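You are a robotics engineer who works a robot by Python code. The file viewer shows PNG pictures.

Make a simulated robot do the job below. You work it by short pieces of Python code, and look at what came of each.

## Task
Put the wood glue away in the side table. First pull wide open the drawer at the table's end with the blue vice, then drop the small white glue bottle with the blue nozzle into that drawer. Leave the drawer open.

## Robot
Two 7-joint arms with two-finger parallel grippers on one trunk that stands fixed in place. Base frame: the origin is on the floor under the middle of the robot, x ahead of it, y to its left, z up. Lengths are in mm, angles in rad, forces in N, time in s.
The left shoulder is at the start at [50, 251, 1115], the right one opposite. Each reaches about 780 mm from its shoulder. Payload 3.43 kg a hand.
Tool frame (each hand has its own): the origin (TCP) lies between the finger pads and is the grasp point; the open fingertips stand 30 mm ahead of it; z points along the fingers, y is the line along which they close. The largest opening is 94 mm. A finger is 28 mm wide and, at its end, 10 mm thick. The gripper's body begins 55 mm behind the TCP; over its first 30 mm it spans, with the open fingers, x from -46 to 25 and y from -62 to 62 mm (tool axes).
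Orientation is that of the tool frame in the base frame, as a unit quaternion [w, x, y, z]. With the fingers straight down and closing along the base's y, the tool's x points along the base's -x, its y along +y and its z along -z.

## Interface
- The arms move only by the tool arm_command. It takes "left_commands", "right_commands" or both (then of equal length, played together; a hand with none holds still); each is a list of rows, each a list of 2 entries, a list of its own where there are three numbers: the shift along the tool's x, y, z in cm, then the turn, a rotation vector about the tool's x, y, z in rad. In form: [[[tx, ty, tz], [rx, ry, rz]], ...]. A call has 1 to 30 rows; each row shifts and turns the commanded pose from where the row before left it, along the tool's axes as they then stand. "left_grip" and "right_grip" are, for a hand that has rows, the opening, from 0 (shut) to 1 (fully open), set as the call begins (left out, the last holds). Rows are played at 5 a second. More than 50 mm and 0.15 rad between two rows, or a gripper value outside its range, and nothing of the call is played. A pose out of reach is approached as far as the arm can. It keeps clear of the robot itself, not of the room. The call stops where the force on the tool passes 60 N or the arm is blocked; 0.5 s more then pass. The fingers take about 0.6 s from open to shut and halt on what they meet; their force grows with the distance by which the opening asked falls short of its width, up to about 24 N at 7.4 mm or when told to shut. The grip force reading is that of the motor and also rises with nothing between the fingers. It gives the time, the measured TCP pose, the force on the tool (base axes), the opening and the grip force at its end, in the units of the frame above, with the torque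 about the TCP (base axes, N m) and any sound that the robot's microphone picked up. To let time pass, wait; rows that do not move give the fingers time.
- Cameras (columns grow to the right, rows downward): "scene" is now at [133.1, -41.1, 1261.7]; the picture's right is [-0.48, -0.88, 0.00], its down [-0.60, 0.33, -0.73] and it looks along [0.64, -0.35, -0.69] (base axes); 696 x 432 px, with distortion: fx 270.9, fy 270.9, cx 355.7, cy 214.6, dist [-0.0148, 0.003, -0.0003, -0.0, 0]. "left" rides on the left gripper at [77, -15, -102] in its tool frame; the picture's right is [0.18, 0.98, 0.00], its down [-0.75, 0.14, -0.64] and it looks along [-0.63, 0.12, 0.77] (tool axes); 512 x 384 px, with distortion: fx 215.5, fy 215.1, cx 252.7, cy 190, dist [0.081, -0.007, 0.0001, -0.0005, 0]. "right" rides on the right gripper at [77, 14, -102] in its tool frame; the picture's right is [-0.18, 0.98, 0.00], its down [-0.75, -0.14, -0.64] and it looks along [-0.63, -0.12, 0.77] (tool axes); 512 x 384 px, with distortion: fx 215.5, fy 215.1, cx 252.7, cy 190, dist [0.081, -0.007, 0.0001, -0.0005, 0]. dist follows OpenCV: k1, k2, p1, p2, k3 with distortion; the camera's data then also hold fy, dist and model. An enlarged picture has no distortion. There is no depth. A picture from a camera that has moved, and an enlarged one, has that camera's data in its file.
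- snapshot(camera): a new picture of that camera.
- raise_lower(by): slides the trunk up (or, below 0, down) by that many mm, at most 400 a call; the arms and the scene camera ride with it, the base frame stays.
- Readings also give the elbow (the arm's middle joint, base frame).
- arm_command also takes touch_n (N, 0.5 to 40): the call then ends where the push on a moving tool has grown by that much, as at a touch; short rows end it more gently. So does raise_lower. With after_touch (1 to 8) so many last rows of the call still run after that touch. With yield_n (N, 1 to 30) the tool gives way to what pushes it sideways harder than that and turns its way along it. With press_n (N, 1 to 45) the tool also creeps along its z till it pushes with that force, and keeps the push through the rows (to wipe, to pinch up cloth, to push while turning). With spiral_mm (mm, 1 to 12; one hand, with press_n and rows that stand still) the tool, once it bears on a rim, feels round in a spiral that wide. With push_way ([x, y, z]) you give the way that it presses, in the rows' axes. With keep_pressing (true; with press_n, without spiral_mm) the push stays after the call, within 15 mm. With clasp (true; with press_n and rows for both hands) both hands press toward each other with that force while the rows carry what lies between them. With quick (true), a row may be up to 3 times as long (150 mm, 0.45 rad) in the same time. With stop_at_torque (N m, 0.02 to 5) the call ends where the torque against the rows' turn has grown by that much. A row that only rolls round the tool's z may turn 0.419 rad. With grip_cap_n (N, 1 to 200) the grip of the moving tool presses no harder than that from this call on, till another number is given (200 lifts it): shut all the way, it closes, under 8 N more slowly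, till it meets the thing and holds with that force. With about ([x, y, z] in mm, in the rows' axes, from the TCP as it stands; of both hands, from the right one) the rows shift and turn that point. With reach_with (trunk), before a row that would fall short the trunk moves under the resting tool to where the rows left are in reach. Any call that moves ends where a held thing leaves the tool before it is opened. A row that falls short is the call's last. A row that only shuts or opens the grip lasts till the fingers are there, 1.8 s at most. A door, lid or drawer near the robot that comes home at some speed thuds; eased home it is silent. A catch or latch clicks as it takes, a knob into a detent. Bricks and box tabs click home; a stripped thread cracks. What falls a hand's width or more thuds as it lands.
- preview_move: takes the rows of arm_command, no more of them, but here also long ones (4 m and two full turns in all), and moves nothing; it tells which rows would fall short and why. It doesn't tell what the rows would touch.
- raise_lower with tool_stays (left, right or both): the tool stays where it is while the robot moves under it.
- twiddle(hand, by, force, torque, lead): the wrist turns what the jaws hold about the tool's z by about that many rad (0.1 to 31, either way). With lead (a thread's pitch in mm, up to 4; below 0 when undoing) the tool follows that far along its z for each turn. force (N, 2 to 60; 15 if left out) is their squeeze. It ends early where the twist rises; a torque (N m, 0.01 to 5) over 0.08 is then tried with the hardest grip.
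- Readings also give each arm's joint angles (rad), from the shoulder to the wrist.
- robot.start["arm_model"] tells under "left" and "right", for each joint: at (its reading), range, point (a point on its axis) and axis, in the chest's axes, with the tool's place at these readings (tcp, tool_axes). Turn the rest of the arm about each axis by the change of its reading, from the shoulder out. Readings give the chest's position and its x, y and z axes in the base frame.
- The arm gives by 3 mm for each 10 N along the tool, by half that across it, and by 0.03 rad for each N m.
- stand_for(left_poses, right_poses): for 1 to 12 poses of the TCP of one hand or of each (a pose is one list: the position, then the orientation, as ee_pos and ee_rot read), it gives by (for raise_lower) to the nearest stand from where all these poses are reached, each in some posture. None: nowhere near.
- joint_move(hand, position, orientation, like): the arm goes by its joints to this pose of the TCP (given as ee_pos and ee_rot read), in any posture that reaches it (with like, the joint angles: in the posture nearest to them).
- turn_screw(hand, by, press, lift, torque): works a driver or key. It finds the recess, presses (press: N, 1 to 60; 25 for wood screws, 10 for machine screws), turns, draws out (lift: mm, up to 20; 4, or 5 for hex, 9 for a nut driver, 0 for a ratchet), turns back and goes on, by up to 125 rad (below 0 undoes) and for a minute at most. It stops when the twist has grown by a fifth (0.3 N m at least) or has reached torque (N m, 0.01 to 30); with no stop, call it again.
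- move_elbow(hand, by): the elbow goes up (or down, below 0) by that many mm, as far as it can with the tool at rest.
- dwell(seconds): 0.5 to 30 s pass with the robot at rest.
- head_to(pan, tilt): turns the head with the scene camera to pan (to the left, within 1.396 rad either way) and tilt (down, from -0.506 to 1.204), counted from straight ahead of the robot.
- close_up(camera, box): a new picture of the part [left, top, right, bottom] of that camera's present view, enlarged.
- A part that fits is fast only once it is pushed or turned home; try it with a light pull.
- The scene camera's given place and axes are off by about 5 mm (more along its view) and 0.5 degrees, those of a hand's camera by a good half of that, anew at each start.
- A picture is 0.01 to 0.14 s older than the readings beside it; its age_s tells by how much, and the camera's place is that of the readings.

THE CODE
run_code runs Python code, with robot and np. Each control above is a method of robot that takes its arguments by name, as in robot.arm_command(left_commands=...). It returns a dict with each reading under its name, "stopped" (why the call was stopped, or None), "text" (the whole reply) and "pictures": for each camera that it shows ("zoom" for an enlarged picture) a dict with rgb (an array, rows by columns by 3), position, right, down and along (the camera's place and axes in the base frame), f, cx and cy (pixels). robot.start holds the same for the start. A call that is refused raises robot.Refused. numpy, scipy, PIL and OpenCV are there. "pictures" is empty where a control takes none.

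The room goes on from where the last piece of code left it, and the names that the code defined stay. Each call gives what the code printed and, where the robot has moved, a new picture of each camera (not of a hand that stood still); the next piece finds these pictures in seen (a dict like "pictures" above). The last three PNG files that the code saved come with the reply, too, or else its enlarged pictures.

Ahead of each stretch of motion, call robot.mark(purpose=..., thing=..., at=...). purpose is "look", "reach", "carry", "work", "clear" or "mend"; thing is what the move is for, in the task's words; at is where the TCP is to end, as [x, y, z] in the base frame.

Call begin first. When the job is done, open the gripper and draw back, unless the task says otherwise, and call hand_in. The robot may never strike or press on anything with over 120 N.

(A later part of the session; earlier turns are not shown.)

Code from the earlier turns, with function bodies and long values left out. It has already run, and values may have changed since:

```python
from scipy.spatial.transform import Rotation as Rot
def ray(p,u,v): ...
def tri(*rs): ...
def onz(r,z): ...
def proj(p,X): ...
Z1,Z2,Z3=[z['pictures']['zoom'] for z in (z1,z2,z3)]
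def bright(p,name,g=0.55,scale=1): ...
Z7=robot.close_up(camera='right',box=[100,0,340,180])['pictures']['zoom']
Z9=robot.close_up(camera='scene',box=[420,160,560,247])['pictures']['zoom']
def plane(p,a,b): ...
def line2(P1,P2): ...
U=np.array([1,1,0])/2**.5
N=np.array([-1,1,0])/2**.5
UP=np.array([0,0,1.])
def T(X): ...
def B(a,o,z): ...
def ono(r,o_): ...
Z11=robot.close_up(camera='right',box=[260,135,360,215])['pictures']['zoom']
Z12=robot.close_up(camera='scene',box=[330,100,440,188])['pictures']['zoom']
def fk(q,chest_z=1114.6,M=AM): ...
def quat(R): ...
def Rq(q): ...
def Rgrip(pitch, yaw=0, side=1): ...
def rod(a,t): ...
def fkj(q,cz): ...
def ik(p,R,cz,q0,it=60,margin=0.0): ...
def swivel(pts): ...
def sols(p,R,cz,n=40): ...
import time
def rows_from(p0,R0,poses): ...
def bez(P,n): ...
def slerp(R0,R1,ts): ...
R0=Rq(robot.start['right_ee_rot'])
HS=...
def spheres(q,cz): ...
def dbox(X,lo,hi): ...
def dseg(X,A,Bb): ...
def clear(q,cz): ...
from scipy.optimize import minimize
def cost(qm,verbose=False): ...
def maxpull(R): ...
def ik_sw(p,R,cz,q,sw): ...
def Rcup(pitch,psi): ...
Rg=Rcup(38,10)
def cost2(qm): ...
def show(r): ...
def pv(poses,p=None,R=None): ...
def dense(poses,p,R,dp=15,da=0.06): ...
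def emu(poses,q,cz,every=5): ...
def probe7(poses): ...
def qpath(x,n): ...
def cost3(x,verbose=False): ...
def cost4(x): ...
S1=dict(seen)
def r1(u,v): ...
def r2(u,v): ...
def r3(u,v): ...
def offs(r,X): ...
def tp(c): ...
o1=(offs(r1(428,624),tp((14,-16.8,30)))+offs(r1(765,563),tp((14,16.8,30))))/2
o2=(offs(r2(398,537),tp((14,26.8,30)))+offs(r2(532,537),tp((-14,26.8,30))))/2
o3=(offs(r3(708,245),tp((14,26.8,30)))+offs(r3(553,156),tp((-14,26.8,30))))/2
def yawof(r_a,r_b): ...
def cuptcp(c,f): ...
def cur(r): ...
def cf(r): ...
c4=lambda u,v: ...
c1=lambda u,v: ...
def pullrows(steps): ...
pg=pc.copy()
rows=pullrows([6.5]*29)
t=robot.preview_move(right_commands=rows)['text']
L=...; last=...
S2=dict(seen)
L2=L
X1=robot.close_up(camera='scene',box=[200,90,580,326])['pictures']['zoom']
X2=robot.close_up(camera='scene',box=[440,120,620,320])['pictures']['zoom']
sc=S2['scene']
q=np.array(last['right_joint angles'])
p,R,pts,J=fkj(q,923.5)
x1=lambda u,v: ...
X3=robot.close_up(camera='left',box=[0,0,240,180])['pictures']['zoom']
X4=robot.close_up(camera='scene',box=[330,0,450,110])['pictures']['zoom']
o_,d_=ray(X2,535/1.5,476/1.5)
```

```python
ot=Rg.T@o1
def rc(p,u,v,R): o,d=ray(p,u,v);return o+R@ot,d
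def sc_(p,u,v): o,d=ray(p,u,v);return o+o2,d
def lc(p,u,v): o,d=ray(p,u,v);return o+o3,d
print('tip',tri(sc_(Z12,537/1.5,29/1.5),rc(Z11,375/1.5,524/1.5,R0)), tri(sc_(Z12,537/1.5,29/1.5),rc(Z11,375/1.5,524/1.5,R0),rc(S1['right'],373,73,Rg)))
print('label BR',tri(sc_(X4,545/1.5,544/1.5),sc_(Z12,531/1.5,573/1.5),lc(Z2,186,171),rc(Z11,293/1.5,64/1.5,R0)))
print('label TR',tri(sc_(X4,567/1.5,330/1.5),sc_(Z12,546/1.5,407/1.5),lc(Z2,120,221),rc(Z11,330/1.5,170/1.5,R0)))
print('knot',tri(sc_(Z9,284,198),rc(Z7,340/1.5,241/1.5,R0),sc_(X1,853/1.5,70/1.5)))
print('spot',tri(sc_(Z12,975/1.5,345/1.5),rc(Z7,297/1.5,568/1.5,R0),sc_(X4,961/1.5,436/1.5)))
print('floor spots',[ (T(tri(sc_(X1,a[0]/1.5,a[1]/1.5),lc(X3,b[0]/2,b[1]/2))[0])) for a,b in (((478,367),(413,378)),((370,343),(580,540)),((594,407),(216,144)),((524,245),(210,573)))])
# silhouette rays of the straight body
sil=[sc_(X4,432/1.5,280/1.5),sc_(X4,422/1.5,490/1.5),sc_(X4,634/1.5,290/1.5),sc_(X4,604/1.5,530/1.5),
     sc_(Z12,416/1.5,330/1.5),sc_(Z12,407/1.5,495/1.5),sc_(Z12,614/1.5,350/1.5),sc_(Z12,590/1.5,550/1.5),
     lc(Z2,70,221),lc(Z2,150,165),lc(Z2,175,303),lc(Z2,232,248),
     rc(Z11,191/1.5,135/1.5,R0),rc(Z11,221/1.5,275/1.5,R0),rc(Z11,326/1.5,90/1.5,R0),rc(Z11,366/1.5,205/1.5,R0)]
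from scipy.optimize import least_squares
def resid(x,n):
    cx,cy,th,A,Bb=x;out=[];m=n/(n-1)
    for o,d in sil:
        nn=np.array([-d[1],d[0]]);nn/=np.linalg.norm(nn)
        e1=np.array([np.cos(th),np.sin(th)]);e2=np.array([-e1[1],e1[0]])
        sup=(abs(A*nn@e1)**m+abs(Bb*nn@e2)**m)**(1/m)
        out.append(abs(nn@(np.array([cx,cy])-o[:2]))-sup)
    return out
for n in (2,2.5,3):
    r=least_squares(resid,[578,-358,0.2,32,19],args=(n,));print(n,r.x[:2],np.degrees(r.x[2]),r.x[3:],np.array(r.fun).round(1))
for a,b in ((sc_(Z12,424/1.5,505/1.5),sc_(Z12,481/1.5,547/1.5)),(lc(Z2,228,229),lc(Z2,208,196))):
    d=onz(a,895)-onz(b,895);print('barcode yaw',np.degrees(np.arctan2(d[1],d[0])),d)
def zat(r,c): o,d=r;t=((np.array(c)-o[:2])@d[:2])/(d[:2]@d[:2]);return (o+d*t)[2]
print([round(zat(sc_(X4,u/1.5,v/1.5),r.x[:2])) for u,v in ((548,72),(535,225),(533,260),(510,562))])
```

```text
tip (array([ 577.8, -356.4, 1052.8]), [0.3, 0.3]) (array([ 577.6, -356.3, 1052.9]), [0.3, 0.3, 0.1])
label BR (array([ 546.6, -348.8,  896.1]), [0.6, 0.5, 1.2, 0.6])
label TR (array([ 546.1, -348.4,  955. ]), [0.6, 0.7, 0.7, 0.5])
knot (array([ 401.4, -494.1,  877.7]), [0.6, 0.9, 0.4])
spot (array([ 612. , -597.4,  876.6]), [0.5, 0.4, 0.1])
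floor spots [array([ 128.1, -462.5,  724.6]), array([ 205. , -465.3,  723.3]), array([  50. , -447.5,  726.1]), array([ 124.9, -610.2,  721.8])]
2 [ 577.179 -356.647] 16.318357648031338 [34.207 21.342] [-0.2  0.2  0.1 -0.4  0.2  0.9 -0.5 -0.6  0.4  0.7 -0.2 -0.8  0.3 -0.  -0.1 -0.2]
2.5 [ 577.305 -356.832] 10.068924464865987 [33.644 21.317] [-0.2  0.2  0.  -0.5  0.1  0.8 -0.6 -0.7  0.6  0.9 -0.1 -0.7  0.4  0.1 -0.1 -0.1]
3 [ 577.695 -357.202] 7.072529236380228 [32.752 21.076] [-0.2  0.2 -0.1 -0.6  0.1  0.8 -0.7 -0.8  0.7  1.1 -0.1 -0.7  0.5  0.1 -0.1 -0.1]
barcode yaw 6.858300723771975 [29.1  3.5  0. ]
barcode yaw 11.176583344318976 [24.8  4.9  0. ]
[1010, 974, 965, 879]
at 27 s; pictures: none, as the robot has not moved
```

```python
BOT=np.array([577.5,-356.5,877.]);th=np.radians(10)
def Rside(pitch,yaw,roll):
    return Rgrip(np.radians(pitch),np.radians(yaw),1)@Rot.from_rotvec([0,0,np.radians(roll)]).as_matrix()
def head(yaw): y=np.radians(yaw);return -N*np.cos(y)+U*np.sin(y)
def clear2(q,cz):
    S,p,R,pts=spheres(q,cz);dz=cz-1114.6
    S=S[:8]+[(X,45) for X,r in S[8:]]
    c={}
    c['table']=min(dbox(X,(-1500,-1300,826),(600,-627,878))-r for X,r in S)
    c['front']=min(dbox(X,(-138,-355,708),(478,-335,828))-r for X,r in S)
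    c['side']=min(dbox(X,(-132,-700,712),(-117,-345,808))-r for X,r in S)
    c['bottle']=min(dseg(X,(578,-357,880),(578,-357,1025))-30-r for X,r in S)
    c['left']=min(dseg(X,(342,-1,1225+dz),(342,-1,1390+dz))-80-r for X,r in S)
    c['trunk']=min(np.linalg.norm(np.maximum(np.abs(X[:2])-np.array([100,150]),0))-r for X,r in S[:-2])
    return {k:round(v) for k,v in c.items()}
for phi in (30,45):
  for roll in (90,-90):
    Rb=Rside(-phi,-35,roll);pb=BOT+UP*60-head(-35)*15
    Rp=Rside(-phi-90,-75,roll);pp_=B(70,-455,724+21+15)
    print(phi,roll,robot.stand_for(right_poses=[list(map(float,pb))+quat(Rb),list(map(float,pb-70*Rb[:,2]))+quat(Rb),list(map(float,pp_))+quat(Rp)])['by'])
    for nm,p,R in (('pre',pb-70*Rb[:,2],Rb),('grasp',pb,Rb),('place',pp_,Rp)):
        ss=[s for s in sols(p,R,1170,40) if s[1][5]>0 and s[1][1]<1.57]
        for sw,q,pts in ss[::max(1,len(ss)//4)]: print('   ',nm,round(sw),q.round(2),T(pts[3]),clear2(q,1170))
```

```text
': 205, 'trunk': 119}
    grasp 26 [ 0.78 -0.33  0.29  1.1   1.69  1.46  1.23] [  72.8 -298.8  981.8] {'table': 31, 'front': 113, 'side': 216, 'bottle': 2, 'left': 202, 'trunk': 118}
    place -126 [ 1.49  1.05 -2.41  1.86 -1.87  0.21  3.  ] [-209.  -502.4 1143.1] {'table': 89, 'front': 31, 'side': 35, 'bottle': 130, 'left': 303, 'trunk': 219}
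    place -92 [ 0.43  1.14 -1.07  1.86 -1.9   0.68  2.66] [-280.8 -447.  1047.5] {'table': 89, 'front': 31, 'side': 35, 'bottle': 130, 'left': 332, 'trunk': 219}
    place -42 [-0.12  0.56 -0.08  1.86 -2.21  1.3   2.28] [-260.1 -317.   916.5] {'table': 89, 'front': 31, 'side': 35, 'bottle': 130, 'left': 340, 'trunk': 200}
    place 121 [ 1.48 -0.39  2.38  1.86  2.2   1.3   0.3 ] [ 125.1 -339.  1129.4] {'table': 89, 'front': 31, 'side': 35, 'bottle': 130, 'left': 88, 'trunk': 183}
30 -90 100.0
    pre -147 [ 1.84  0.04 -2.57  1.15 -1.62  1.58 -0.77] [  62.7 -420.  1234.1] {'table': 66, 'front': 161, 'side': 289, 'bottle': 29, 'left': 115, 'trunk': 217}
    pre -144 [ 1.83  0.07 -2.52  1.15 -1.67  1.6  -0.77] [  58.9 -424.9 1230. ] {'table': 66, 'front': 161, 'side': 289, 'bottle': 29, 'left': 121, 'trunk': 220}
    pre -133 [ 1.76  0.14 -2.35  1.15 -1.83  1.71 -0.79] [  45.7 -440.7 1212.6] {'table': 66, 'front': 161, 'side': 289, 'bottle': 29, 'left': 137, 'trunk': 231}
    pre -111 [ 1.59  0.26 -1.99  1.15 -2.18  1.9  -0.88] [  23.1 -461.2 1166.8] {'table': 66, 'front': 161, 'side': 289, 'bottle': 29, 'left': 161, 'trunk': 245}
    pre -101 [ 1.5   0.29 -1.82  1.15 -2.34  1.97 -0.94] [  15.9 -464.6 1144.5] {'table': 66, 'front': 161, 'side': 289, 'bottle': 29, 'left': 170, 'trunk': 247}
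    pre -11 [ 0.81 -0.09 -0.34  1.15  2.21  1.92 -1.81] [  43.1 -349.7  980.4] {'table': 66, 'front': 107, 'side': 190, 'bottle': 29, 'left': 179, 'trunk': 145}
    grasp -144 [ 1.75  0.16 -2.57  1.1  -1.76  1.5  -0.79] [  38.9 -447.2 1206.4] {'table': 31, 'front': 183, 'side': 242, 'bottle': 2, 'left': 166, 'trunk': 235}
    grasp -144 [ 1.75  0.17 -2.56  1.1  -1.76  1.5  -0.8 ] [  38.  -448.  1205.6] {'table': 31, 'front': 183, 'side': 242, 'bottle': 2, 'left': 167, 'trunk': 236}
    grasp -143 [ 1.74  0.17 -2.54  1.1  -1.78  1.51 -0.8 ] [  36.9 -449.  1204.5] {'table': 31, 'front': 183, 'side': 242, 'bottle': 2, 'left': 168, 'trunk': 237}
    grasp -122 [ 1.61  0.31 -2.2   1.1  -2.09  1.69 -0.86] [   9.1 -470.  1169.4] {'table': 31, 'front': 183, 'side': 242, 'bottle': 2, 'left': 200, 'trunk': 252}
    grasp -99 [ 1.4   0.39 -1.77  1.1  -2.47  1.86 -1.01] [ -13.6 -477.3 1119.2] {'table': 31, 'front': 183, 'side': 242, 'bottle': 2, 'left': 221, 'trunk': 256}
    grasp 10 [ 0.75 -0.19  0.05  1.1   1.93  1.6  -1.88] [  49.1 -325.2  970.5] {'table': 31, 'front': 98, 'side': 188, 'bottle': 2, 'left': 217, 'trunk': 126}
    grasp 25 [ 0.78 -0.32  0.28  1.1   1.71  1.47 -1.91] [  71.5 -300.   981. ] {'table': 31, 'front': 112, 'side': 215, 'bottle': 2, 'left': 203, 'trunk': 118}
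    place -133 [ 1.6   0.98 -2.57  1.86 -2.    0.13  0.06] [-189.2 -507.3 1158. ] {'table': 84, 'front': 31, 'side': 85, 'bottle': 138, 'left': 295, 'trunk': 219}
    place -127 [ 1.52  1.04 -2.44  1.86 -1.89  0.2  -0.1 ] [-205.2 -503.5 1146.1] {'table': 84, 'front': 31, 'side': 85, 'bottle': 138, 'left': 301, 'trunk': 219}
    place -105 [ 0.89  1.18 -1.63  1.86 -1.85  0.5  -0.38] [-260.4 -473.9 1086.8] {'table': 84, 'front': 31, 'side': 85, 'bottle': 138, 'left': 323, 'trunk': 220}
    place -54 [-0.09  0.72 -0.23  1.86 -2.12  1.17 -0.76] [-279.1 -349.5  942.8] {'table': 84, 'front': 31, 'side': 80, 'bottle': 138, 'left': 342, 'trunk': 219}
    place 0 [-0.04 -0.01  0.36  1.86 -2.62  1.71 -1.3 ] [-139.6 -221.3  871.8] {'table': 84, 'front': 25, 'side': 52, 'bottle': 138, 'left': 312, 'trunk': 60}
45 90 200.0
    pre -146 [ 1.97  0.15 -2.56  1.22 -1.45  1.4   2.26] [  31.4 -434.  1269.8] {'table': 76, 'front': 233, 'side': 291, 'bottle': 23, 'left': 130, 'trunk': 221}
    pre -112 [ 1.71  0.37 -2.    1.22 -1.94  1.74  2.22] [  -5.9 -476.4 1201.9] {'table': 76, 'front': 233, 'side': 291, 'bottle': 23, 'left': 164, 'trunk': 256}
    pre -86 [ 1.44  0.42 -1.51  1.22 -2.36  1.97  2.07] [ -17.6 -481.6 1134.3] {'table': 76, 'front': 233, 'side': 291, 'bottle': 23, 'left': 174, 'trunk': 260}
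    pre 3 [ 0.87 -0.16 -0.08  1.22  2.24  1.92  1.17] [  60.4 -344.6  995. ] {'table': 76, 'front': 122, 'side': 213, 'bottle': 23, 'left': 165, 'trunk': 148}
    pre 22 [ 0.88 -0.36  0.21  1.22  1.93  1.74  1.07] [  89.9 -303.7 1006.1] {'table': 76, 'front': 136, 'side': 244, 'bottle': 23, 'left': 150, 'trunk': 133}
    grasp -141 [ 1.83  0.26 -2.52  1.15 -1.61  1.35  2.24] [  12.6 -461.  1228.8] {'table': 27, 'front': 230, 'side': 242, 'bottle': -12, 'left': 182, 'trunk': 243}
    grasp -93 [ 1.42  0.48 -1.64  1.15 -2.32  1.78  2.07] [ -37.  -488.7 1126.3] {'table': 27, 'front': 230, 'side': 242, 'bottle': -12, 'left': 226, 'trunk': 267}
    grasp -64 [ 1.12  0.43 -1.09  1.15 -2.81  1.93  1.83] [ -38.  -469.2 1058.3] {'table': 27, 'front': 212, 'side': 217, 'bottle': -12, 'left': 232, 'trunk': 247}
    grasp 20 [ 0.83 -0.25  0.25  1.15  2.03  1.62  1.11] [  66.5 -324.5  988.3] {'table': 27, 'front': 116, 'side': 213, 'bottle': -12, 'left': 201, 'trunk': 134}
    place -132 [ 1.41  1.1  -2.43  1.78  0.67  0.17  0.38] [-224.1 -497.2 1131.6] {'table': 84, 'front': 30, 'side': 26, 'bottle': 138, 'left': 308, 'trunk': 220}
    place -117 [ 0.99  1.21 -1.87  1.78 -0.77  0.18  1.68] [-264.3 -475.3 1097.5] {'table': 84, 'front': 30, 'side': 26, 'bottle': 138, 'left': 323, 'trunk': 220}
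    place -77 [-0.09  0.97 -0.44  1.78 -1.63  0.7   2.14] [-309.9 -384.6  992.8] {'table': 84, 'front': 30, 'side': 26, 'bottle': 138, 'left': 346, 'trunk': 220}
    place 125 [ 1.44 -0.19  2.48  1.78  2.19  1.49  0.15] [  93.7 -387.5 1116.4] {'table': 84, 'front': 30, 'side': 26, 'bottle': 138, 'left': 139, 'trunk': 202}
45 -90 200.0
    pre -120 [ 1.78  0.33 -2.13  1.22 -1.83  1.67 -0.9 ] [   0.1 -470.5 1219. ] {'table': 76, 'front': 201, 'side': 291, 'bottle': 23, 'left': 160, 'trunk': 251}
    pre -106 [ 1.65  0.39 -1.88  1.22 -2.03  1.8  -0.95] [ -10.4 -480.1 1185.8] {'table': 76, 'front': 201, 'side': 291, 'bottle': 23, 'left': 167, 'trunk': 259}
    pre 1 [ 0.87 -0.15 -0.1   1.22  2.26  1.93 -1.96] [  58.5 -347.1  994.7] {'table': 76, 'front': 122, 'side': 211, 'bottle': 23, 'left': 165, 'trunk': 149}
    pre 17 [ 0.87 -0.31  0.13  1.22  2.01  1.79 -2.05] [  82.4 -313.5 1001.3] {'table': 76, 'front': 130, 'side': 235, 'bottle': 23, 'left': 156, 'trunk': 135}
    grasp -114 [ 1.63  0.43 -2.06  1.15 -1.99  1.6  -0.96] [ -21.4 -485.6 1177.5] {'table': 27, 'front': 200, 'side': 242, 'bottle': -1, 'left': 213, 'trunk': 264}
    grasp -100 [ 1.5   0.47 -1.79  1.15 -2.2   1.72 -1.02] [ -32.9 -489.4 1145.1] {'table': 27, 'front': 200, 'side': 242, 'bottle': -1, 'left': 223, 'trunk': 268}
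    grasp -80 [ 1.28  0.48 -1.4   1.15 -2.53  1.86 -1.16] [ -40.5 -483.5 1096.2] {'table': 27, 'front': 200, 'side': 242, 'bottle': -1, 'left': 229, 'trunk': 262}
    grasp -1 [ 0.81 -0.05 -0.07  1.15  2.36  1.79 -1.91] [  31.1 -363.5  979.5] {'table': 27, 'front': 107, 'side': 182, 'bottle': -1, 'left': 220, 'trunk': 153}
    place -137 [ 1.49  1.05 -2.56  1.78  0.96  0.22 -3.  ] [-209.6 -502.1 1140.8] {'table': 82, 'front': 30, 'side': 53, 'bottle': 148, 'left': 303, 'trunk': 221}
    place -133 [ 1.43  1.09 -2.46  1.78  0.74  0.18 -2.81] [-221.5 -498.2 1133.4] {'table': 82, 'front': 30, 'side': 53, 'bottle': 148, 'left': 307, 'trunk': 221}
    place -86 [ 0.03  1.07 -0.63  1.78 -1.54  0.58 -1.  ] [-308.2 -407.3 1016.2] {'table': 82, 'front': 30, 'side': 53, 'bottle': 148, 'left': 343, 'trunk': 221}
    place 5 [-0.03 -0.08  0.55  1.78 -2.41  1.7  -1.49] [-125.4 -209.4  872.2] {'table': 82, 'front': 10, 'side': 34, 'bottle': 148, 'left': 308, 'trunk': 42}
    place 109 [ 1.29 -0.34  2.26  1.78  2.36  1.66 -2.85] [ 109.  -345.7 1079. ] {'table': 82, 'front': 30, 'side': 53, 'bottle': 148, 'left': 137, 'trunk': 177}
at 27 s; pictures: scene
```

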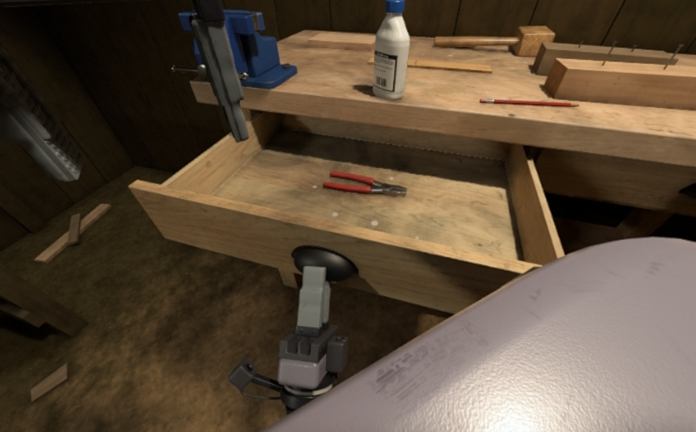

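```python
pc,Rc=cur(last);qc=np.array(last['right_joint angles']);CZ0=923.5;CZ1=1195.
PHI=22;YAWB=55
Rb=Rside(-PHI,YAWB,-90);print('cam side',T(Rb[:,0]*100))
pb=BOT+UP*66-head(YAWB)*8
preb=pb-75*Rb[:,2]
pa0=pc+N*3-32*Rg[:,2]
qa0,_=ik(pa0,Rg,CZ0,qc);print(qa0)
ss=[s for s in sols(preb,Rb,CZ1,60) if s[1][1]<1.57 and abs(s[0])<60]
for sw,q,pts in ss[::3]: print('  pre',round(sw),q.round(2),T(pts[3]),clear2(q,CZ1))
for yaw,a,o in ((80,130,-445),(45,0,-430),(10,-20,-450),(-30,10,-450),(-70,40,-445)):
    Rp=Rside(-PHI-90,yaw,-90);pp_=B(a,o,724+33.5+8)
    ss=[s for s in sols(pp_,Rp,CZ1,50) if s[1][1]<1.57 and s[1][5]<0 and -100<s[0]<30]
    for sw,q,pts in ss[::max(1,len(ss)//3)]: print('  place',yaw,round(sw),q.round(2),T(pts[3]),list(clear2(q,CZ1).values()))
```

```text
cam side [-30.7  21.5 -92.7]
[ 0.152  0.124 -1.32   1.667  1.07   1.812 -0.341]
  pre -33 [-0.04  0.51  0.21  2.   -2.41  0.83  2.97] [-241.6 -324.9  937. ] {'table': 68, 'front': 102, 'side': 122, 'bottle': 29, 'left': 335, 'trunk': 206}
  pre -4 [ 0.1   0.12  0.45  2.    0.7  -1.11 -0.56] [-140.5 -277.8  903.8] {'table': 68, 'front': 50, 'side': 72, 'bottle': 29, 'left': 310, 'trunk': 101}
  pre 40 [ 0.5  -0.37  0.95  2.   -2.7   1.47  2.02] [  26.8 -252.1  952.3] {'table': 68, 'front': 103, 'side': 140, 'bottle': 29, 'left': 254, 'trunk': 53}
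  place 80 -82 [ 0.98  0.49 -1.5   1.3   1.21 -1.61  0.24] [ -69.3 -460.5 1045.3] [99, 18, 196, 110, 272, 240]
  place 80 19 [ 0.38 -0.26  0.11  1.3  -0.53 -1.96 -0.71] [  -0.3 -249.8  935.2] [99, 18, 152, 110, 265, 36]
  place 80 26 [ 0.4  -0.33  0.21  1.3  -0.65 -1.92 -0.77] [  12.9 -237.7  941.4] [99, 18, 170, 110, 260, 33]
  place 80 29 [ 0.41 -0.37  0.27  1.3  -0.71 -1.9  -0.8 ] [  20.1 -231.8  945.4] [99, 18, 180, 110, 258, 33]
  place 45 -100 [ 1.    0.96 -1.69  1.71  1.42 -1.32  0.77] [-196.3 -487.5 1091.7] [104, 16, 58, 135, 306, 186]
  place 45 -75 [ 0.48  0.88 -0.99  1.71  1.15 -1.63  0.68] [-224.3 -441.4 1021.7] [104, 16, 58, 135, 321, 186]
  place 45 -58 [ 0.25  0.73 -0.61  1.71  0.94 -1.83  0.56] [-224.3 -398.2  976. ] [104, 16, 58, 135, 325, 186]
  place 10 -88 [ 0.48  1.07 -1.03  1.68  1.4  -1.35  1.08] [-262.1 -449.8 1059. ] [74, 50, 25, 141, 328, 204]
  place 10 -64 [ 0.13  0.84 -0.45  1.68  1.13 -1.65  0.99] [-263.2 -395.8  992.7] [74, 50, 25, 141, 335, 204]
  place 10 -35 [ 0.02  0.47 -0.03  1.68  0.74 -1.96  0.75] [-220.7 -325.7  930.2] [74, 50, 25, 141, 330, 191]
  place 10 -30 [ 0.02  0.41  0.03  1.68  0.65 -2.01  0.69] [-208.6 -313.7  922.2] [74, 50, 25, 141, 327, 174]
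  place -30 -95 [ 0.53  1.14 -1.15  1.74  1.48 -1.01  1.72] [-273.5 -453.9 1078. ] [80, 45, 39, 144, 330, 224]
  place -30 -90 [ 0.4   1.11 -0.97  1.74  1.43 -1.08  1.72] [-278.2 -443.8 1063.8] [80, 46, 39, 144, 332, 224]
  place -30 -46 [-0.05  0.61 -0.1   1.74  0.98 -1.63  1.5 ] [-255.5 -337.   948.5] [80, 45, 39, 144, 337, 216]
  place -30 -30 [-0.05  0.39  0.09  1.74  0.78 -1.8   1.36] [-219.9 -299.1  920.2] [80, 45, 39, 144, 331, 172]
  place -30 -7 [ 0.01  0.11  0.33  1.74  0.45 -1.98  1.1 ] [-153.6 -256.2  900. ] [80, 39, 39, 144, 315, 95]
  place -70 -87 [ 0.26  1.1  -0.89  1.88  1.12 -0.87  2.6 ] [-289.8 -430.9 1054.6] [94, 22, 70, 154, 337, 206]
  place -70 -65 [-0.07  0.85 -0.38  1.88  1.   -1.14  2.42] [-293.7 -371.9  993.1] [94, 22, 70, 154, 344, 206]
  place -70 9 [-0.02 -0.15  0.46  1.88  0.27 -1.8   1.6 ] [-110.  -196.2  898.9] [94, 22, 70, 154, 303, 22]
  place -70 28 [ 0.12 -0.36  0.7   1.88  0.01 -1.83  1.32] [ -40.4 -182.1  916.3] [94, 22, 70, 154, 281, -38]
at 27 s; pictures: none, as the robot has not moved
```

```python
PHI=18;CZ1=1205.
Rb=Rside(-PHI,YAWB,-90);preb=pb-80*Rb[:,2]
qB,_=ik_sw(preb,Rb,CZ1,np.array([0,0.4,0.25,2.0,0.73,-0.85,-0.2]),-30);print(qB)
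HS2=[((0,20,20),18),((0,-20,20),18),((0,25,-25),22),((0,-25,-25),22),((-10,35,-75),42),((-10,-35,-75),42),((77,14,-102),28),((0,0,-130),45),((0,0,-190),40)]
def clear3(q,cz,H):
    p,R,pts,J=fkj(q,cz);dz=cz-1114.6
    S=[(p+R@np.array(c),r) for c,r in H[:8]]+[(pts[3]+(pts[5]-pts[3])*t,40) for t in (0,.25,.5,.75,1)]+[(pts[1]+(pts[3]-pts[1])*t,45) for t in (.5,.75)]
    c={}
    c['table']=min(dbox(X,(-1500,-1300,826),(600,-627,878))-r for X,r in S)
    c['front']=min(min(dbox(X,(-138,-355,708),(478,-335,828)),dbox(X,(140,-335,750),(206,-305,780)))-r for X,r in S)
    c['lift']=min(min(dbox(X,(-138,-355,0),(478,-335,828)),dbox(X,(140,-335,0),(206,-305,780)))-r for X,r in S)
    c['bottle']=min(dseg(X,(578,-357,880),(578,-357,1025))-30-r for X,r in S)
    c['left']=min(dseg(X,(342,-1,1225+dz),(342,-1,1390+dz))-80-r for X,r in S)
    c['trunk']=min(np.linalg.norm(np.maximum(np.abs(X[:2])-np.array([100,150]),0))-r for X,r in S[:-2])
    return c,p,R,pts,J
print(clear3(qc,CZ0,HS2)[0],clear3(qa0,CZ0,HS2)[0])
def segs(x,n1,n2):
    return bez([qa0,x[:7],x[7:14]],n1),bez([x[7:14],x[14:21],x[21:28],qB],n2)
def cost5(x,verbose=False):
    A,C=segs(x,4,9);c=0
    for qs,qq,cz,H in ((A,qa0,CZ0,HS2),(C,x[7:14],CZ1,HS)):
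        pp,RR=fkj(qq,cz)[:2]
        for i,q in enumerate(qs):
            k,p,R,pts,J=clear3(q,cz,H);nv=np.linalg.svd(J)[2][-1]
            da=np.arccos(np.clip((np.trace(RR.T@R)-1)/2,-1,1))
            c+=(np.sum((p-pp)**2)+(120*da)**2+(70*np.linalg.norm(q-qq))**2)/30+8000*(nv@(q-qq))**2
            c+=0.3*(max(0,25-k['bottle'])**2+max(0,45-k['table'])**2+max(0,(15 if cz==CZ0 else 50)-k['front'])**2+max(0,50-k['left'])**2+max(0,12-k['trunk'])**2)+3000*max(0,q[3]-2.15)**2
            pp,RR,qq=p,R,q
            if verbose: print(T(p),T(R[:,2]*100).round(),q.round(2),T(pts[3]).round(),{a:round(b) for a,b in k.items()})
        if cz==CZ0: c+=0.5*max(0,25-k['lift'])**2+0.3*max(0,-250-pts[3]@N)**2
    return c
qA,_=ik_sw(B(250,-270,790),Rside(45,45,0),CZ0,qa0,-5);print(qA)
t0=time.time()
r=minimize(cost5,np.r_[(qa0+qA)/2,qA,qA+(qB-qA)/3,qA+(qB-qA)*2/3],method='SLSQP',options=dict(maxiter=40));x5=r.x;print(cost5(x5,True),time.time()-t0)
```

```text
[-0.098  0.437  0.253  1.98   0.798 -0.723 -0.307]
{'table': np.float64(300.4231339749022), 'front': np.float64(-13.355210919247384), 'lift': np.float64(-31.958265417623238), 'bottle': np.float64(320.1020952860464), 'left': np.float64(173.04796172020167), 'trunk': np.float64(16.928520052692022)} {'table': np.float64(331.80067294675865), 'front': np.float64(9.636559819406749), 'lift': np.float64(-4.897362831110911), 'bottle': np.float64(352.34804499896626), 'left': np.float64(189.521646237477), 'trunk': np.float64(-2.5644381030355703)}
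[ 0.039  0.06  -0.971  1.77   0.818  1.038  0.313]
[ 176.4 -251.4  731.9] [ 16. -64.  75.] [ 0.17  0.09 -1.29  1.54  0.91  1.79 -0.43] [-108. -259.  631.] {'table': 341, 'front': 12, 'lift': 7, 'bottle': 361, 'left': 183, 'trunk': 11}
[ 192.2 -242.2  734.7] [ 20. -53.  82.] [ 0.17  0.08 -1.25  1.48  0.8   1.7  -0.54] [-106. -257.  631.] {'table': 349, 'front': 18, 'lift': 17, 'bottle': 369, 'left': 178, 'trunk': 12}
[ 209.7 -239.1  738.9] [ 30. -46.  84.] [ 0.14  0.09 -1.19  1.5   0.74  1.55 -0.69] [-113. -254.  630.] {'table': 351, 'front': 22, 'lift': 21, 'bottle': 372, 'left': 174, 'trunk': 13}
[ 226.2 -242.8  745.6] [ 43. -43.  80.] [ 0.09  0.12 -1.12  1.59  0.73  1.33 -0.86] [-128. -251.  628.] {'table': 347, 'front': 23, 'lift': 23, 'bottle': 369, 'left': 171, 'trunk': 11}
[ 231.7 -283.  1035.1] [ 65. -32.  69.] [ 0.06  0.3  -1.    1.82  0.82  0.95 -0.98] [-174. -285.  917.] {'table': 305, 'front': 68, 'lift': 68, 'bottle': 288, 'left': 173, 'trunk': 37}
[ 224.6 -322.1 1032.5] [ 80. -27.  54.] [-0.    0.44 -0.84  1.98  0.94  0.66 -1.07] [-214. -302.  929.] {'table': 279, 'front': 51, 'lift': 51, 'bottle': 250, 'left': 189, 'trunk': 68}
[ 210.  -360.8 1024.7] [ 88. -26.  40.] [-0.08  0.53 -0.67  2.08  1.07  0.43 -1.12] [-246. -308.  942.] {'table': 240, 'front': 50, 'lift': 50, 'bottle': 210, 'left': 210, 'trunk': 94}
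[ 190.7 -400.8 1015. ] [ 92. -28.  27.] [-0.17  0.58 -0.47  2.13  1.18  0.24 -1.12] [-270. -306.  952.] {'table': 204, 'front': 57, 'lift': 57, 'bottle': 166, 'left': 234, 'trunk': 122}
[ 168.3 -442.8 1005.1] [ 94. -31.  17.] [-0.24  0.6  -0.28  2.14  1.25  0.08 -1.07] [-285. -300.  958.] {'table': 171, 'front': 73, 'lift': 73, 'bottle': 120, 'left': 255, 'trunk': 151}
[ 144.1 -485.8  995.8] [ 93. -36.   8.] [-0.28  0.59 -0.1   2.11  1.27 -0.07 -0.97] [-292. -293.  960.] {'table': 139, 'front': 95, 'lift': 95, 'bottle': 76, 'left': 280, 'trunk': 179}
[ 120.7 -528.1  986.6] [ 91. -40.  -2.] [-0.28  0.55  0.05  2.07  1.22 -0.25 -0.81] [-289. -288.  956.] {'table': 107, 'front': 110, 'lift': 110, 'bottle': 40, 'left': 307, 'trunk': 196}
[ 101.6 -569.1  976.2] [ 88. -46. -14.] [-0.22  0.5   0.18  2.02  1.07 -0.46 -0.59] [-272. -289.  948.] {'table': 81, 'front': 114, 'lift': 114, 'bottle': 23, 'left': 332, 'trunk': 204}
[  87.4 -612.2  967.7] [ 78. -55. -31.] [-0.1   0.44  0.25  1.98  0.8  -0.72 -0.31] [-239. -300.  937.] {'table': 66, 'front': 103, 'lift': 103, 'bottle': 34, 'left': 354, 'trunk': 192}
1390.903856792995 21.5798442363739
at 27 s; pictures: none, as the robot has not moved
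```

```python
A,_=segs(x5,6,9)
pcm=pc+3*N
posesA=[(pcm,Rg)]*3+[(pcm+(pa0-pcm)*t,Rg) for t in (0.1,0.35,0.65,1.0)]+[fkj(q,CZ0)[:2] for q in A]
rowsA=rows_from(pcm,Rg,posesA);print(max(np.linalg.norm(r[1]) for r in rowsA))
t=robot.preview_move(right_commands=rowsA)['text'];print(t)
if t.startswith('every') and max(np.linalg.norm(r[1]) for r in rowsA)<0.15:
    robot.mark(purpose='clear',thing="handle of the opened drawer",at=[float(v) for v in posesA[-1][0].round()])
    last=robot.arm_command(right_commands=rowsA,right_grip=0.29);show(last)
    print(clear3(np.array(last['right_joint angles']),last['chest position'][2],HS2)[0])
```

```text
0.16821070267061466
every row is in reach
at 27 s; pictures: scene
```

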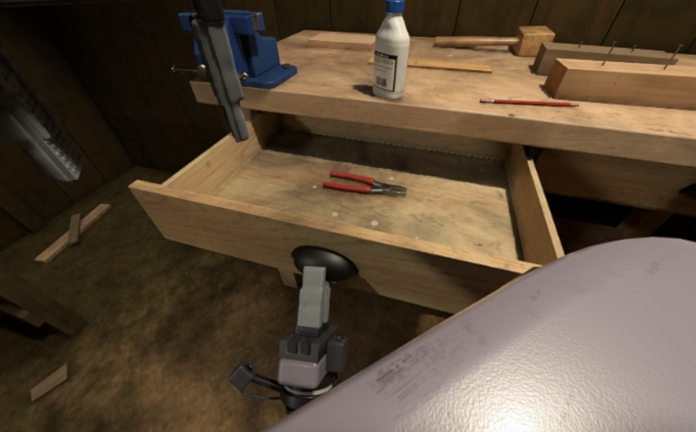

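```python
A,_=segs(x5,8,9)
posesA=[(pcm,Rg)]*3+[(pcm+(pa0-pcm)*t,Rg) for t in (0.1,0.35,0.65,1.0)]+[fkj(q,CZ0)[:2] for q in A]
rowsA=rows_from(pcm,Rg,posesA);print(max(np.linalg.norm(r[1]) for r in rowsA))
t=robot.preview_move(right_commands=rowsA)['text'];print(t)
if t.startswith('every') and max(np.linalg.norm(r[1]) for r in rowsA)<0.15:
    robot.mark(purpose='clear',thing="handle of the opened drawer",at=[float(v) for v in posesA[-1][0].round()])
    last=robot.arm_command(right_commands=rowsA,right_grip=0.29);show(last)
    print(clear3(np.array(last['right_joint angles']),last['chest position'][2],HS2)[0])
    L=robot.snapshot(camera='left')['pictures']['left'];bright(L,'a.png',0.55,2)
```

```text
0.1283947880238284
every row is in reach
t 31.4 stopped None TCP [ 227.4 -240.4  744.7] F(T) [ 0.  -0.1 -0.4] w 26.8 ff 0.0 
 q [0.227, 0.162, -1.281, 1.574, 0.874, 1.44, -0.958] elbowT [-113.6 -284.7  637.3] chest [0.1, -0.2, 924.5]
{'table': np.float64(333.9828770776834), 'front': np.float64(23.319077308087685), 'lift': np.float64(10.395387015873325), 'bottle': np.float64(371.8408790325087), 'left': np.float64(172.48846223112872), 'trunk': np.float64(29.683384256630973)}
at 31 s; pictures: scene, right, a.png
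```

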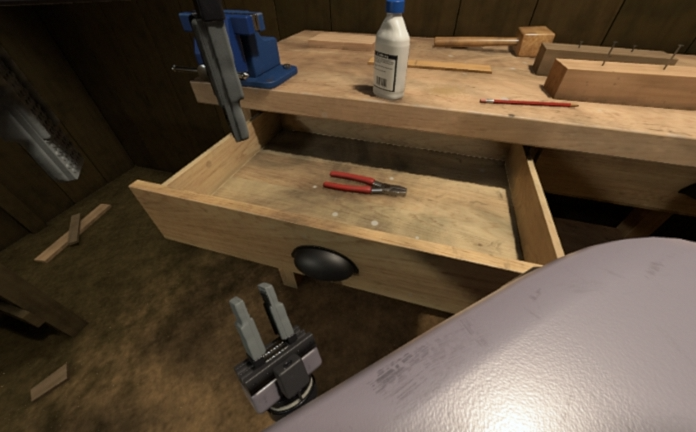

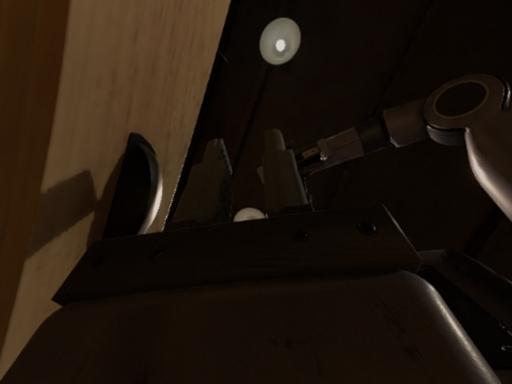

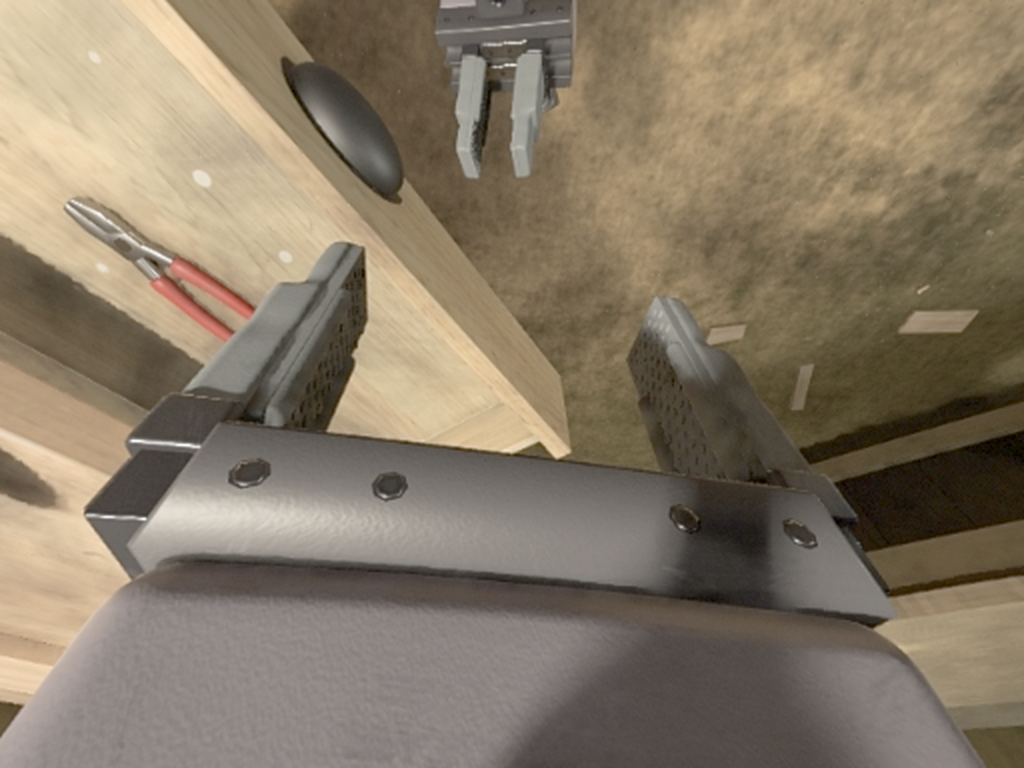

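```python
E1=robot.close_up(camera='right',box=[352,50,512,210])['pictures']['zoom'];bright(E1,'a.png',0.4,2)
le=np.array(last['left_elbow']);dep=(le-E1['position'])@E1['along'];print(le,proj(E1,le)*2,'mm per px',dep/E1['f']/2)
q=np.array(last['right_joint angles']);p,R,pts,J=fkj(q,924.5);print(swivel(pts),'elbow axis',T(J[3:,3]*100),T(pts[5]))
for sw in (-15,-10,-5,0,5):
    q2,pt=ik_sw(p,R,924.5,q,sw);print(sw,T(pt[3]),round(clear3(q2,924.5,HS2)[0]['trunk']))
```

```text
[ 311.2  256.9 1063.3] [[796.144 311.692]] mm per px 0.3290808265078182
-23.18009980859028 elbow axis [ 45.4 -85.2  26.1] [ 145.8 -161.   593.4]
-15 [-122.7 -260.2  630.6] 17
-10 [-128.4 -244.5  628.2] 10
-5 [-132.9 -228.3  626.7] 2
0 [-136.4 -211.9  626.2] -5
5 [-138.8 -195.7  626.7] -11
at 31 s; pictures: a.png
```

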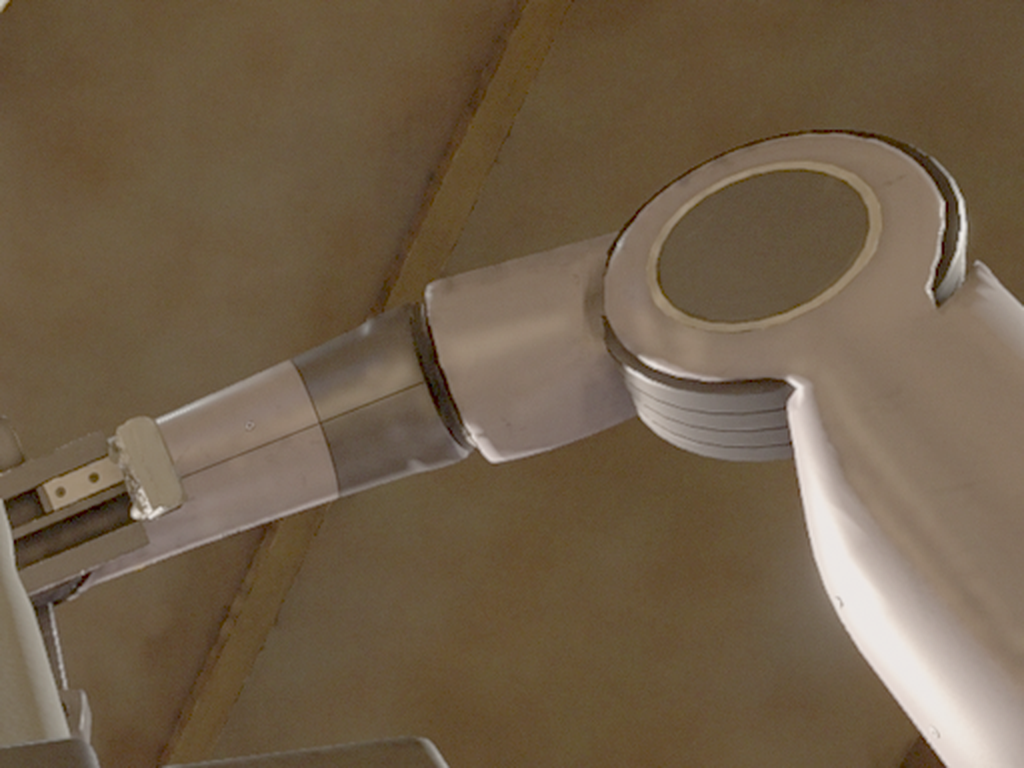

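```python
robot.mark(purpose='clear',thing="open drawer (elbow tucked in, clear of its front)",at=[float(v) for v in np.round(last['right_ee_pos'])])
last=robot.move_elbow(hand='right',by=-11);show(last);print(last['text'][:400])
```

```text
t 31.8 stopped None TCP [ 227.3 -240.6  744.8] F(T) [ 1.4  0.1 -0.2] w 26.8 ff 0.0 
 q [0.227, 0.161, -1.281, 1.574, 0.874, 1.442, -0.955] elbowT [-113.6 -284.7  637.3] chest [0.1, -0.2, 924.6]
time_s: 31.8
left_ee_pos: [341.3, 0.1, 1005.7]
left_ee_rot: [0.0, 0.0, 1.0, -0.001]
left_ft_force: [-0.4, 0.0, 0.2]
left_moment: [0.0, 0.02, 0.05]
left_width: 94.0
left_finger_force: 0.1
left_joint angles: [2.044, 0.08, -1.201, 1.415, -1.122, 2.005, -1.614]
left_elbow: [311.9, 256.5, 1066.5]
right_ee_pos: [330.8, -9.4, 744.8]
right_ee_rot: [0.938, 0.046, 0.312, 0.147]
right_ft_force: [0.9, 1.1, -0
at 32 s; pictures: scene
```

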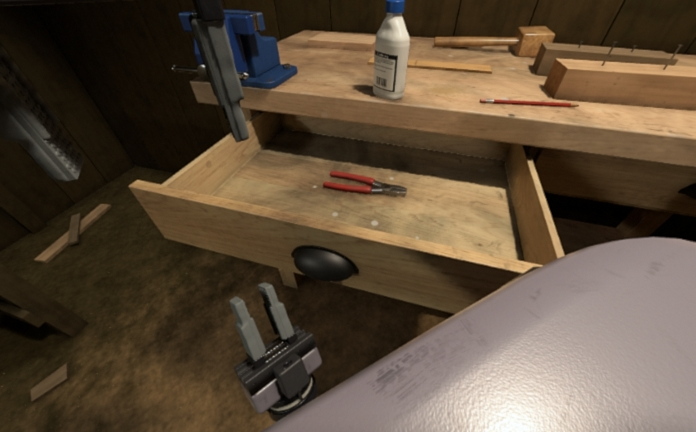

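```python
print(last['text'][380:])
for nm,qq in (('s163',[-0.017, 0.01, -0.384, 1.684, 0.85, 1.026, 0.199]),('s350',qc),('now',q)):
    pt=fkj(np.array(qq),924.5)[2];print(nm,[x.round() for x in pt[2:6]],'axis dist',round(dseg(np.zeros(2),pt[3][:2],pt[5][:2])))
# min-norm drift in the pull, to see where the body was met
qq=np.array([-0.017, 0.01, -0.384, 1.684, 0.85, 1.026, 0.199]);pp,RR,_,_=fkj(qq,924.5)
for s in range(0,200,10):
    qq,pt=ik(pp+N*s,RR,924.5,qq)
    if s%30==0: print(163+s,pt[3].round(),pt[5].round(),round(dseg(np.zeros(2),pt[3][:2],pt[5][:2])))
qq=qc.copy()
for pp,RR in dense(posesA,pcm,Rg,5,0.03):
    qq,pt=ik(pp,RR,924.5,qq)
print('min-norm end of A',qq,T(pt[3]))
```

```text
force: [0.9, 1.1, -0.2]
right_moment: [-0.03, 0.0, 0.0]
right_width: 26.8
right_finger_force: 0.0
right_joint angles: [0.227, 0.161, -1.281, 1.574, 0.874, 1.442, -0.955]
right_elbow: [121.0, -281.6, 637.3]
trunk travel left (down, up): [-139.0, 292.0]
chest position: [0.1, -0.2, 924.6]
chest axes: [[1.0, 0.0, 0.0], [0.0, 1.0, 0.0], [0.0, 0.0, 1.0]]
head pan, tilt: [-0.503, 0.756]
s163 [array([  48., -252.,  835.]), array([  64., -247.,  627.]), array([ 150., -211.,  615.]), array([ 331., -138.,  634.])] axis dist 252
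s350 [array([  67., -265.,  838.]), array([ 114., -280.,  635.]), array([ 145., -192.,  621.]), array([200.,  -4., 633.])] axis dist 192
now [array([  70., -265.,  839.]), array([ 122., -280.,  637.]), array([ 156., -196.,  610.]), array([217., -11., 593.])] axis dist 208
163 [  64. -247.  627.] [ 331. -138.  634.] 252
193 [  47. -237.  626.] [ 310. -117.  634.] 235
223 [  32. -228.  628.] [289. -96. 634.] 218
253 [  18. -220.  630.] [267. -75. 634.] 199
283 [   4. -211.  632.] [246. -54. 634.] 179
313 [  -8. -203.  636.] [225. -32. 634.] 159
343 [ -19. -194.  640.] [204. -11. 634.] 138
min-norm end of A [ 0.227  0.169 -1.282  1.584  0.885  1.443 -0.956] [-112.8 -286.1  636.8]
at 32 s; pictures: none, as the robot has not moved
```

```python
qn=np.array(last['right_joint angles']);CZ0=924.6
pn,Rn,_,_=fkj(qn,CZ0)
def follow(q,cz,p1,R1,n=6):
    p,R,_,_=fkj(q,cz);out=[];rv=Rot.from_matrix(R.T@R1).as_rotvec();an=np.linalg.norm(rv)+1e-12
    for t in np.linspace(0,1,n+1)[1:]:
        pt=p+(p1-p)*t;Rt=R@rod(rv/an,an*t)
        for k in range(2):
            pp,RR,pts,J=fkj(q,cz);E=Rt@RR.T
            e=np.r_[(pt-pp)/300,0.5*np.array([E[2,1]-E[1,2],E[0,2]-E[2,0],E[1,0]-E[0,1]])]
            q=q+J.T@np.linalg.solve(J@J.T+1e-4*np.eye(6),e)
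        out.append(q)
    return out
def elb_lift(pts): return dbox(pts[3],(-138,-700,0),(478,-335,2000))-62
def cost6(x,verbose=False):
    p1=pn+x[:3]*100;R1=Rn@Rot.from_rotvec(x[3:]).as_matrix()
    qs=follow(qn,CZ0,p1,R1);c=0
    for q in qs[1::2]:
        k,p,R,pts,J=clear3(q,CZ0,HS2);ax=dseg(np.zeros(2),pts[3][:2],pts[5][:2])
        c+=0.3*(max(0,22-k['front'])**2+max(0,50-k['left'])**2+max(0,205-ax)**2)+3000*max(0,q[3]-2.2)**2
        if verbose: print(T(p),T(R[:,2]*100).round(),q.round(2),T(pts[3]).round(),T(pts[5]).round(),{a:round(b) for a,b in k.items()},round(ax),round(elb_lift(pts)))
    c+=0.5*max(0,25-k['lift'])**2+0.5*max(0,28-elb_lift(pts))**2
    c+=np.linalg.norm(p1-pn)+np.linalg.norm(p1+UP*280-preb)+80*(np.linalg.norm(x[3:])+Rot.from_matrix(R1.T@Rb).magnitude())
    return c
res=[]
for x0 in ([-.3,-.6,0,0,0.3,0],[0,-.5,.3,0,0,0],[0,0,0,0,0.5,-0.3]):
    r=minimize(cost6,np.array(x0)+1e-3,method='SLSQP',options=dict(maxiter=50));res.append((r.fun,r.x));print(r.fun,r.x);cost6(r.x,True)
```

```text
625.065851453847 [-0.202 -0.276 -0.077 -0.49   0.474 -0.522]
[ 216.4 -242.1  743.1] [ 62. -34.  71.] [ 0.17  0.33 -1.27  1.78  0.94  1.2  -1.18] [-158. -306.  642.] [  98. -178.  609.] {'table': 318, 'front': 10, 'lift': -4, 'bottle': 370, 'left': 181, 'trunk': 25} 203 -26
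[ 205.1 -243.8  740.5] [ 78. -27.  56.] [ 0.09  0.47 -1.22  1.99  1.06  0.96 -1.44] [-202. -318.  652.] [  57. -192.  634.] {'table': 307, 'front': 21, 'lift': 9, 'bottle': 370, 'left': 182, 'trunk': 14} 200 5
[ 193.8 -245.6  737.9] [ 90. -23.  37.] [-0.03  0.56 -1.12  2.18  1.29  0.72 -1.82] [-242. -315.  663.] [  23. -201.  667.] {'table': 306, 'front': 22, 'lift': 22, 'bottle': 367, 'left': 185, 'trunk': 14} 203 44
543.0911637137956 [ 0.    -0.     0.     0.22  -0.166 -0.14 ]
[ 227.7 -240.3  745.6] [ 35. -46.  82.] [ 0.22  0.1  -1.26  1.5   0.84  1.53 -0.98] [ -98. -271.  635.] [ 161. -153.  590.] {'table': 343, 'front': 25, 'lift': 24, 'bottle': 371, 'left': 171, 'trunk': 25} 206 2
[ 227.7 -240.3  745.6] [ 26. -49.  83.] [ 0.22  0.03 -1.23  1.43  0.82  1.61 -1.  ] [ -85. -258.  635.] [ 177. -146.  588.] {'table': 349, 'front': 24, 'lift': 24, 'bottle': 372, 'left': 170, 'trunk': 16} 204 15
[ 227.7 -240.3  745.6] [ 18. -52.  84.] [ 0.23 -0.03 -1.21  1.35  0.79  1.7  -1.02] [ -70. -246.  637.] [ 194. -142.  587.] {'table': 351, 'front': 24, 'lift': 24, 'bottle': 372, 'left': 169, 'trunk': 13} 203 27
591.8906091244467 [ 0.108 -0.002 -0.003 -0.415  0.478 -0.63 ]
[ 230.2 -242.9  745.5] [ 61. -36.  70.] [ 0.18  0.27 -1.25  1.75  0.95  1.2  -1.22] [-145. -297.  638.] [ 114. -174.  612.] {'table': 325, 'front': 14, 'lift': -1, 'bottle': 371, 'left': 177, 'trunk': 22} 206 -23
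[ 232.7 -245.6  745.4] [ 76. -33.  56.] [ 0.1   0.35 -1.18  1.92  1.08  0.94 -1.54] [-176. -297.  640.] [  88. -182.  639.] {'table': 324, 'front': 21, 'lift': 14, 'bottle': 370, 'left': 175, 'trunk': 23} 203 -8
[ 235.2 -248.1  745.3] [ 86. -33.  38.] [-0.03  0.35 -1.05  2.08  1.33  0.68 -2.  ] [-202. -274.  639.] [  71. -186.  673.] {'table': 341, 'front': 22, 'lift': 22, 'bottle': 370, 'left': 175, 'trunk': 9} 199 27
at 32 s; pictures: none, as the robot has not moved
```

```python
x=res[1][1];rv=x[3:]
rows=[[[0,0,0],list(map(float,rv*f))] for f in (0.2,0.3,0.3,0.2)]
t=robot.preview_move(right_commands=rows)['text'];print(t)
if t.startswith('every'):
    last=robot.arm_command(right_commands=rows);show(last)
    q=np.array(last['right_joint angles']);k,p,R,pts,J=clear3(q,last['chest position'][2],HS2);print(k,elb_lift(pts),'axis',T(J[3:,3]*100))
    if T(last['right_elbow'])[1]>-252 and k['lift']>18:
        robot.mark(purpose='reach',thing='small white glue bottle with the blue nozzle',at=[float(v) for v in pb.round()])
        last=robot.raise_lower(by=280);show(last)
```

```text
every row is in reach
t 33.4 stopped None TCP [ 227.7 -240.3  746.2] F(T) [-0.   0.3 -0.2] w 26.8 ff 0.0 
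 q [0.278, -0.012, -1.276, 1.36, 0.855, 1.735, -1.061] elbowT [ -65.8 -256.9  635.8] chest [0.1, -0.2, 924.5]
{'table': np.float64(348.74829406723376), 'front': np.float64(24.66436668939216), 'lift': np.float64(24.66436668939216), 'bottle': np.float64(372.18819549368686), 'left': np.float64(167.77523538894957), 'trunk': np.float64(22.994606897219462)} 14.545031640043021 axis [ 44.6 -85.7  25.9]
at 33 s; pictures: scene, right
```

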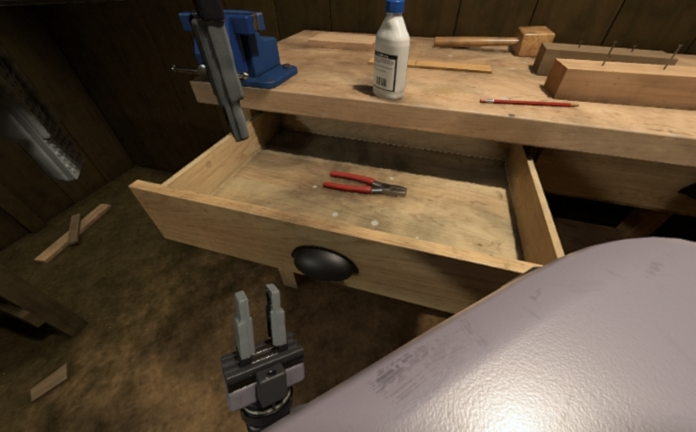

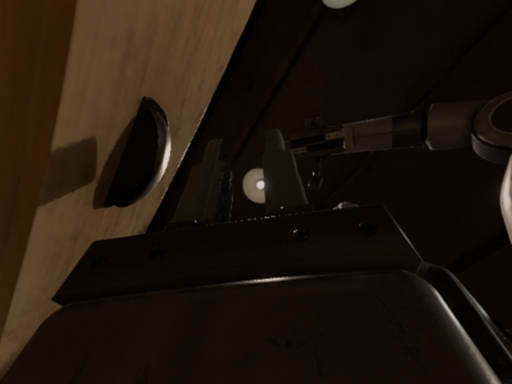

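```python
ML=robot.start['arm_model']['left'];axl=np.array(ML['axis'][3]);axl/=np.linalg.norm(axl)
outl=[(603,300),(607,255),(640,205),(720,155),(820,130),(920,152),(962,200),(625,355),(700,388)]
def rs_(x):
    r_,h=x[:2];e1=np.cross(axl,UP);e1/=np.linalg.norm(e1);e2=np.cross(axl,e1);C=le+axl*h+e1*x[2]+e2*x[3];out=[]
    for u,v in outl:
        o,d=ray(E1,u/2,v/2);o=o+Rn@ot;X=o+d*((C-o)@axl)/(d@axl);out.append(np.linalg.norm(X-C)-r_)
    return out+[x[2]/4,x[3]/4]
r=least_squares(rs_,[40,45,0,0]);print(r.x,r.fun)
print('support',0.857*r.x[1]+0.516*r.x[0])
```

```text
[41.272 34.768  2.152 -2.228] [-1.09   0.532  1.257 -0.297 -0.509 -0.543  0.585 -0.231  0.295  0.538 -0.557]
support 51.09252608432878
at 33 s; pictures: none, as the robot has not moved
```

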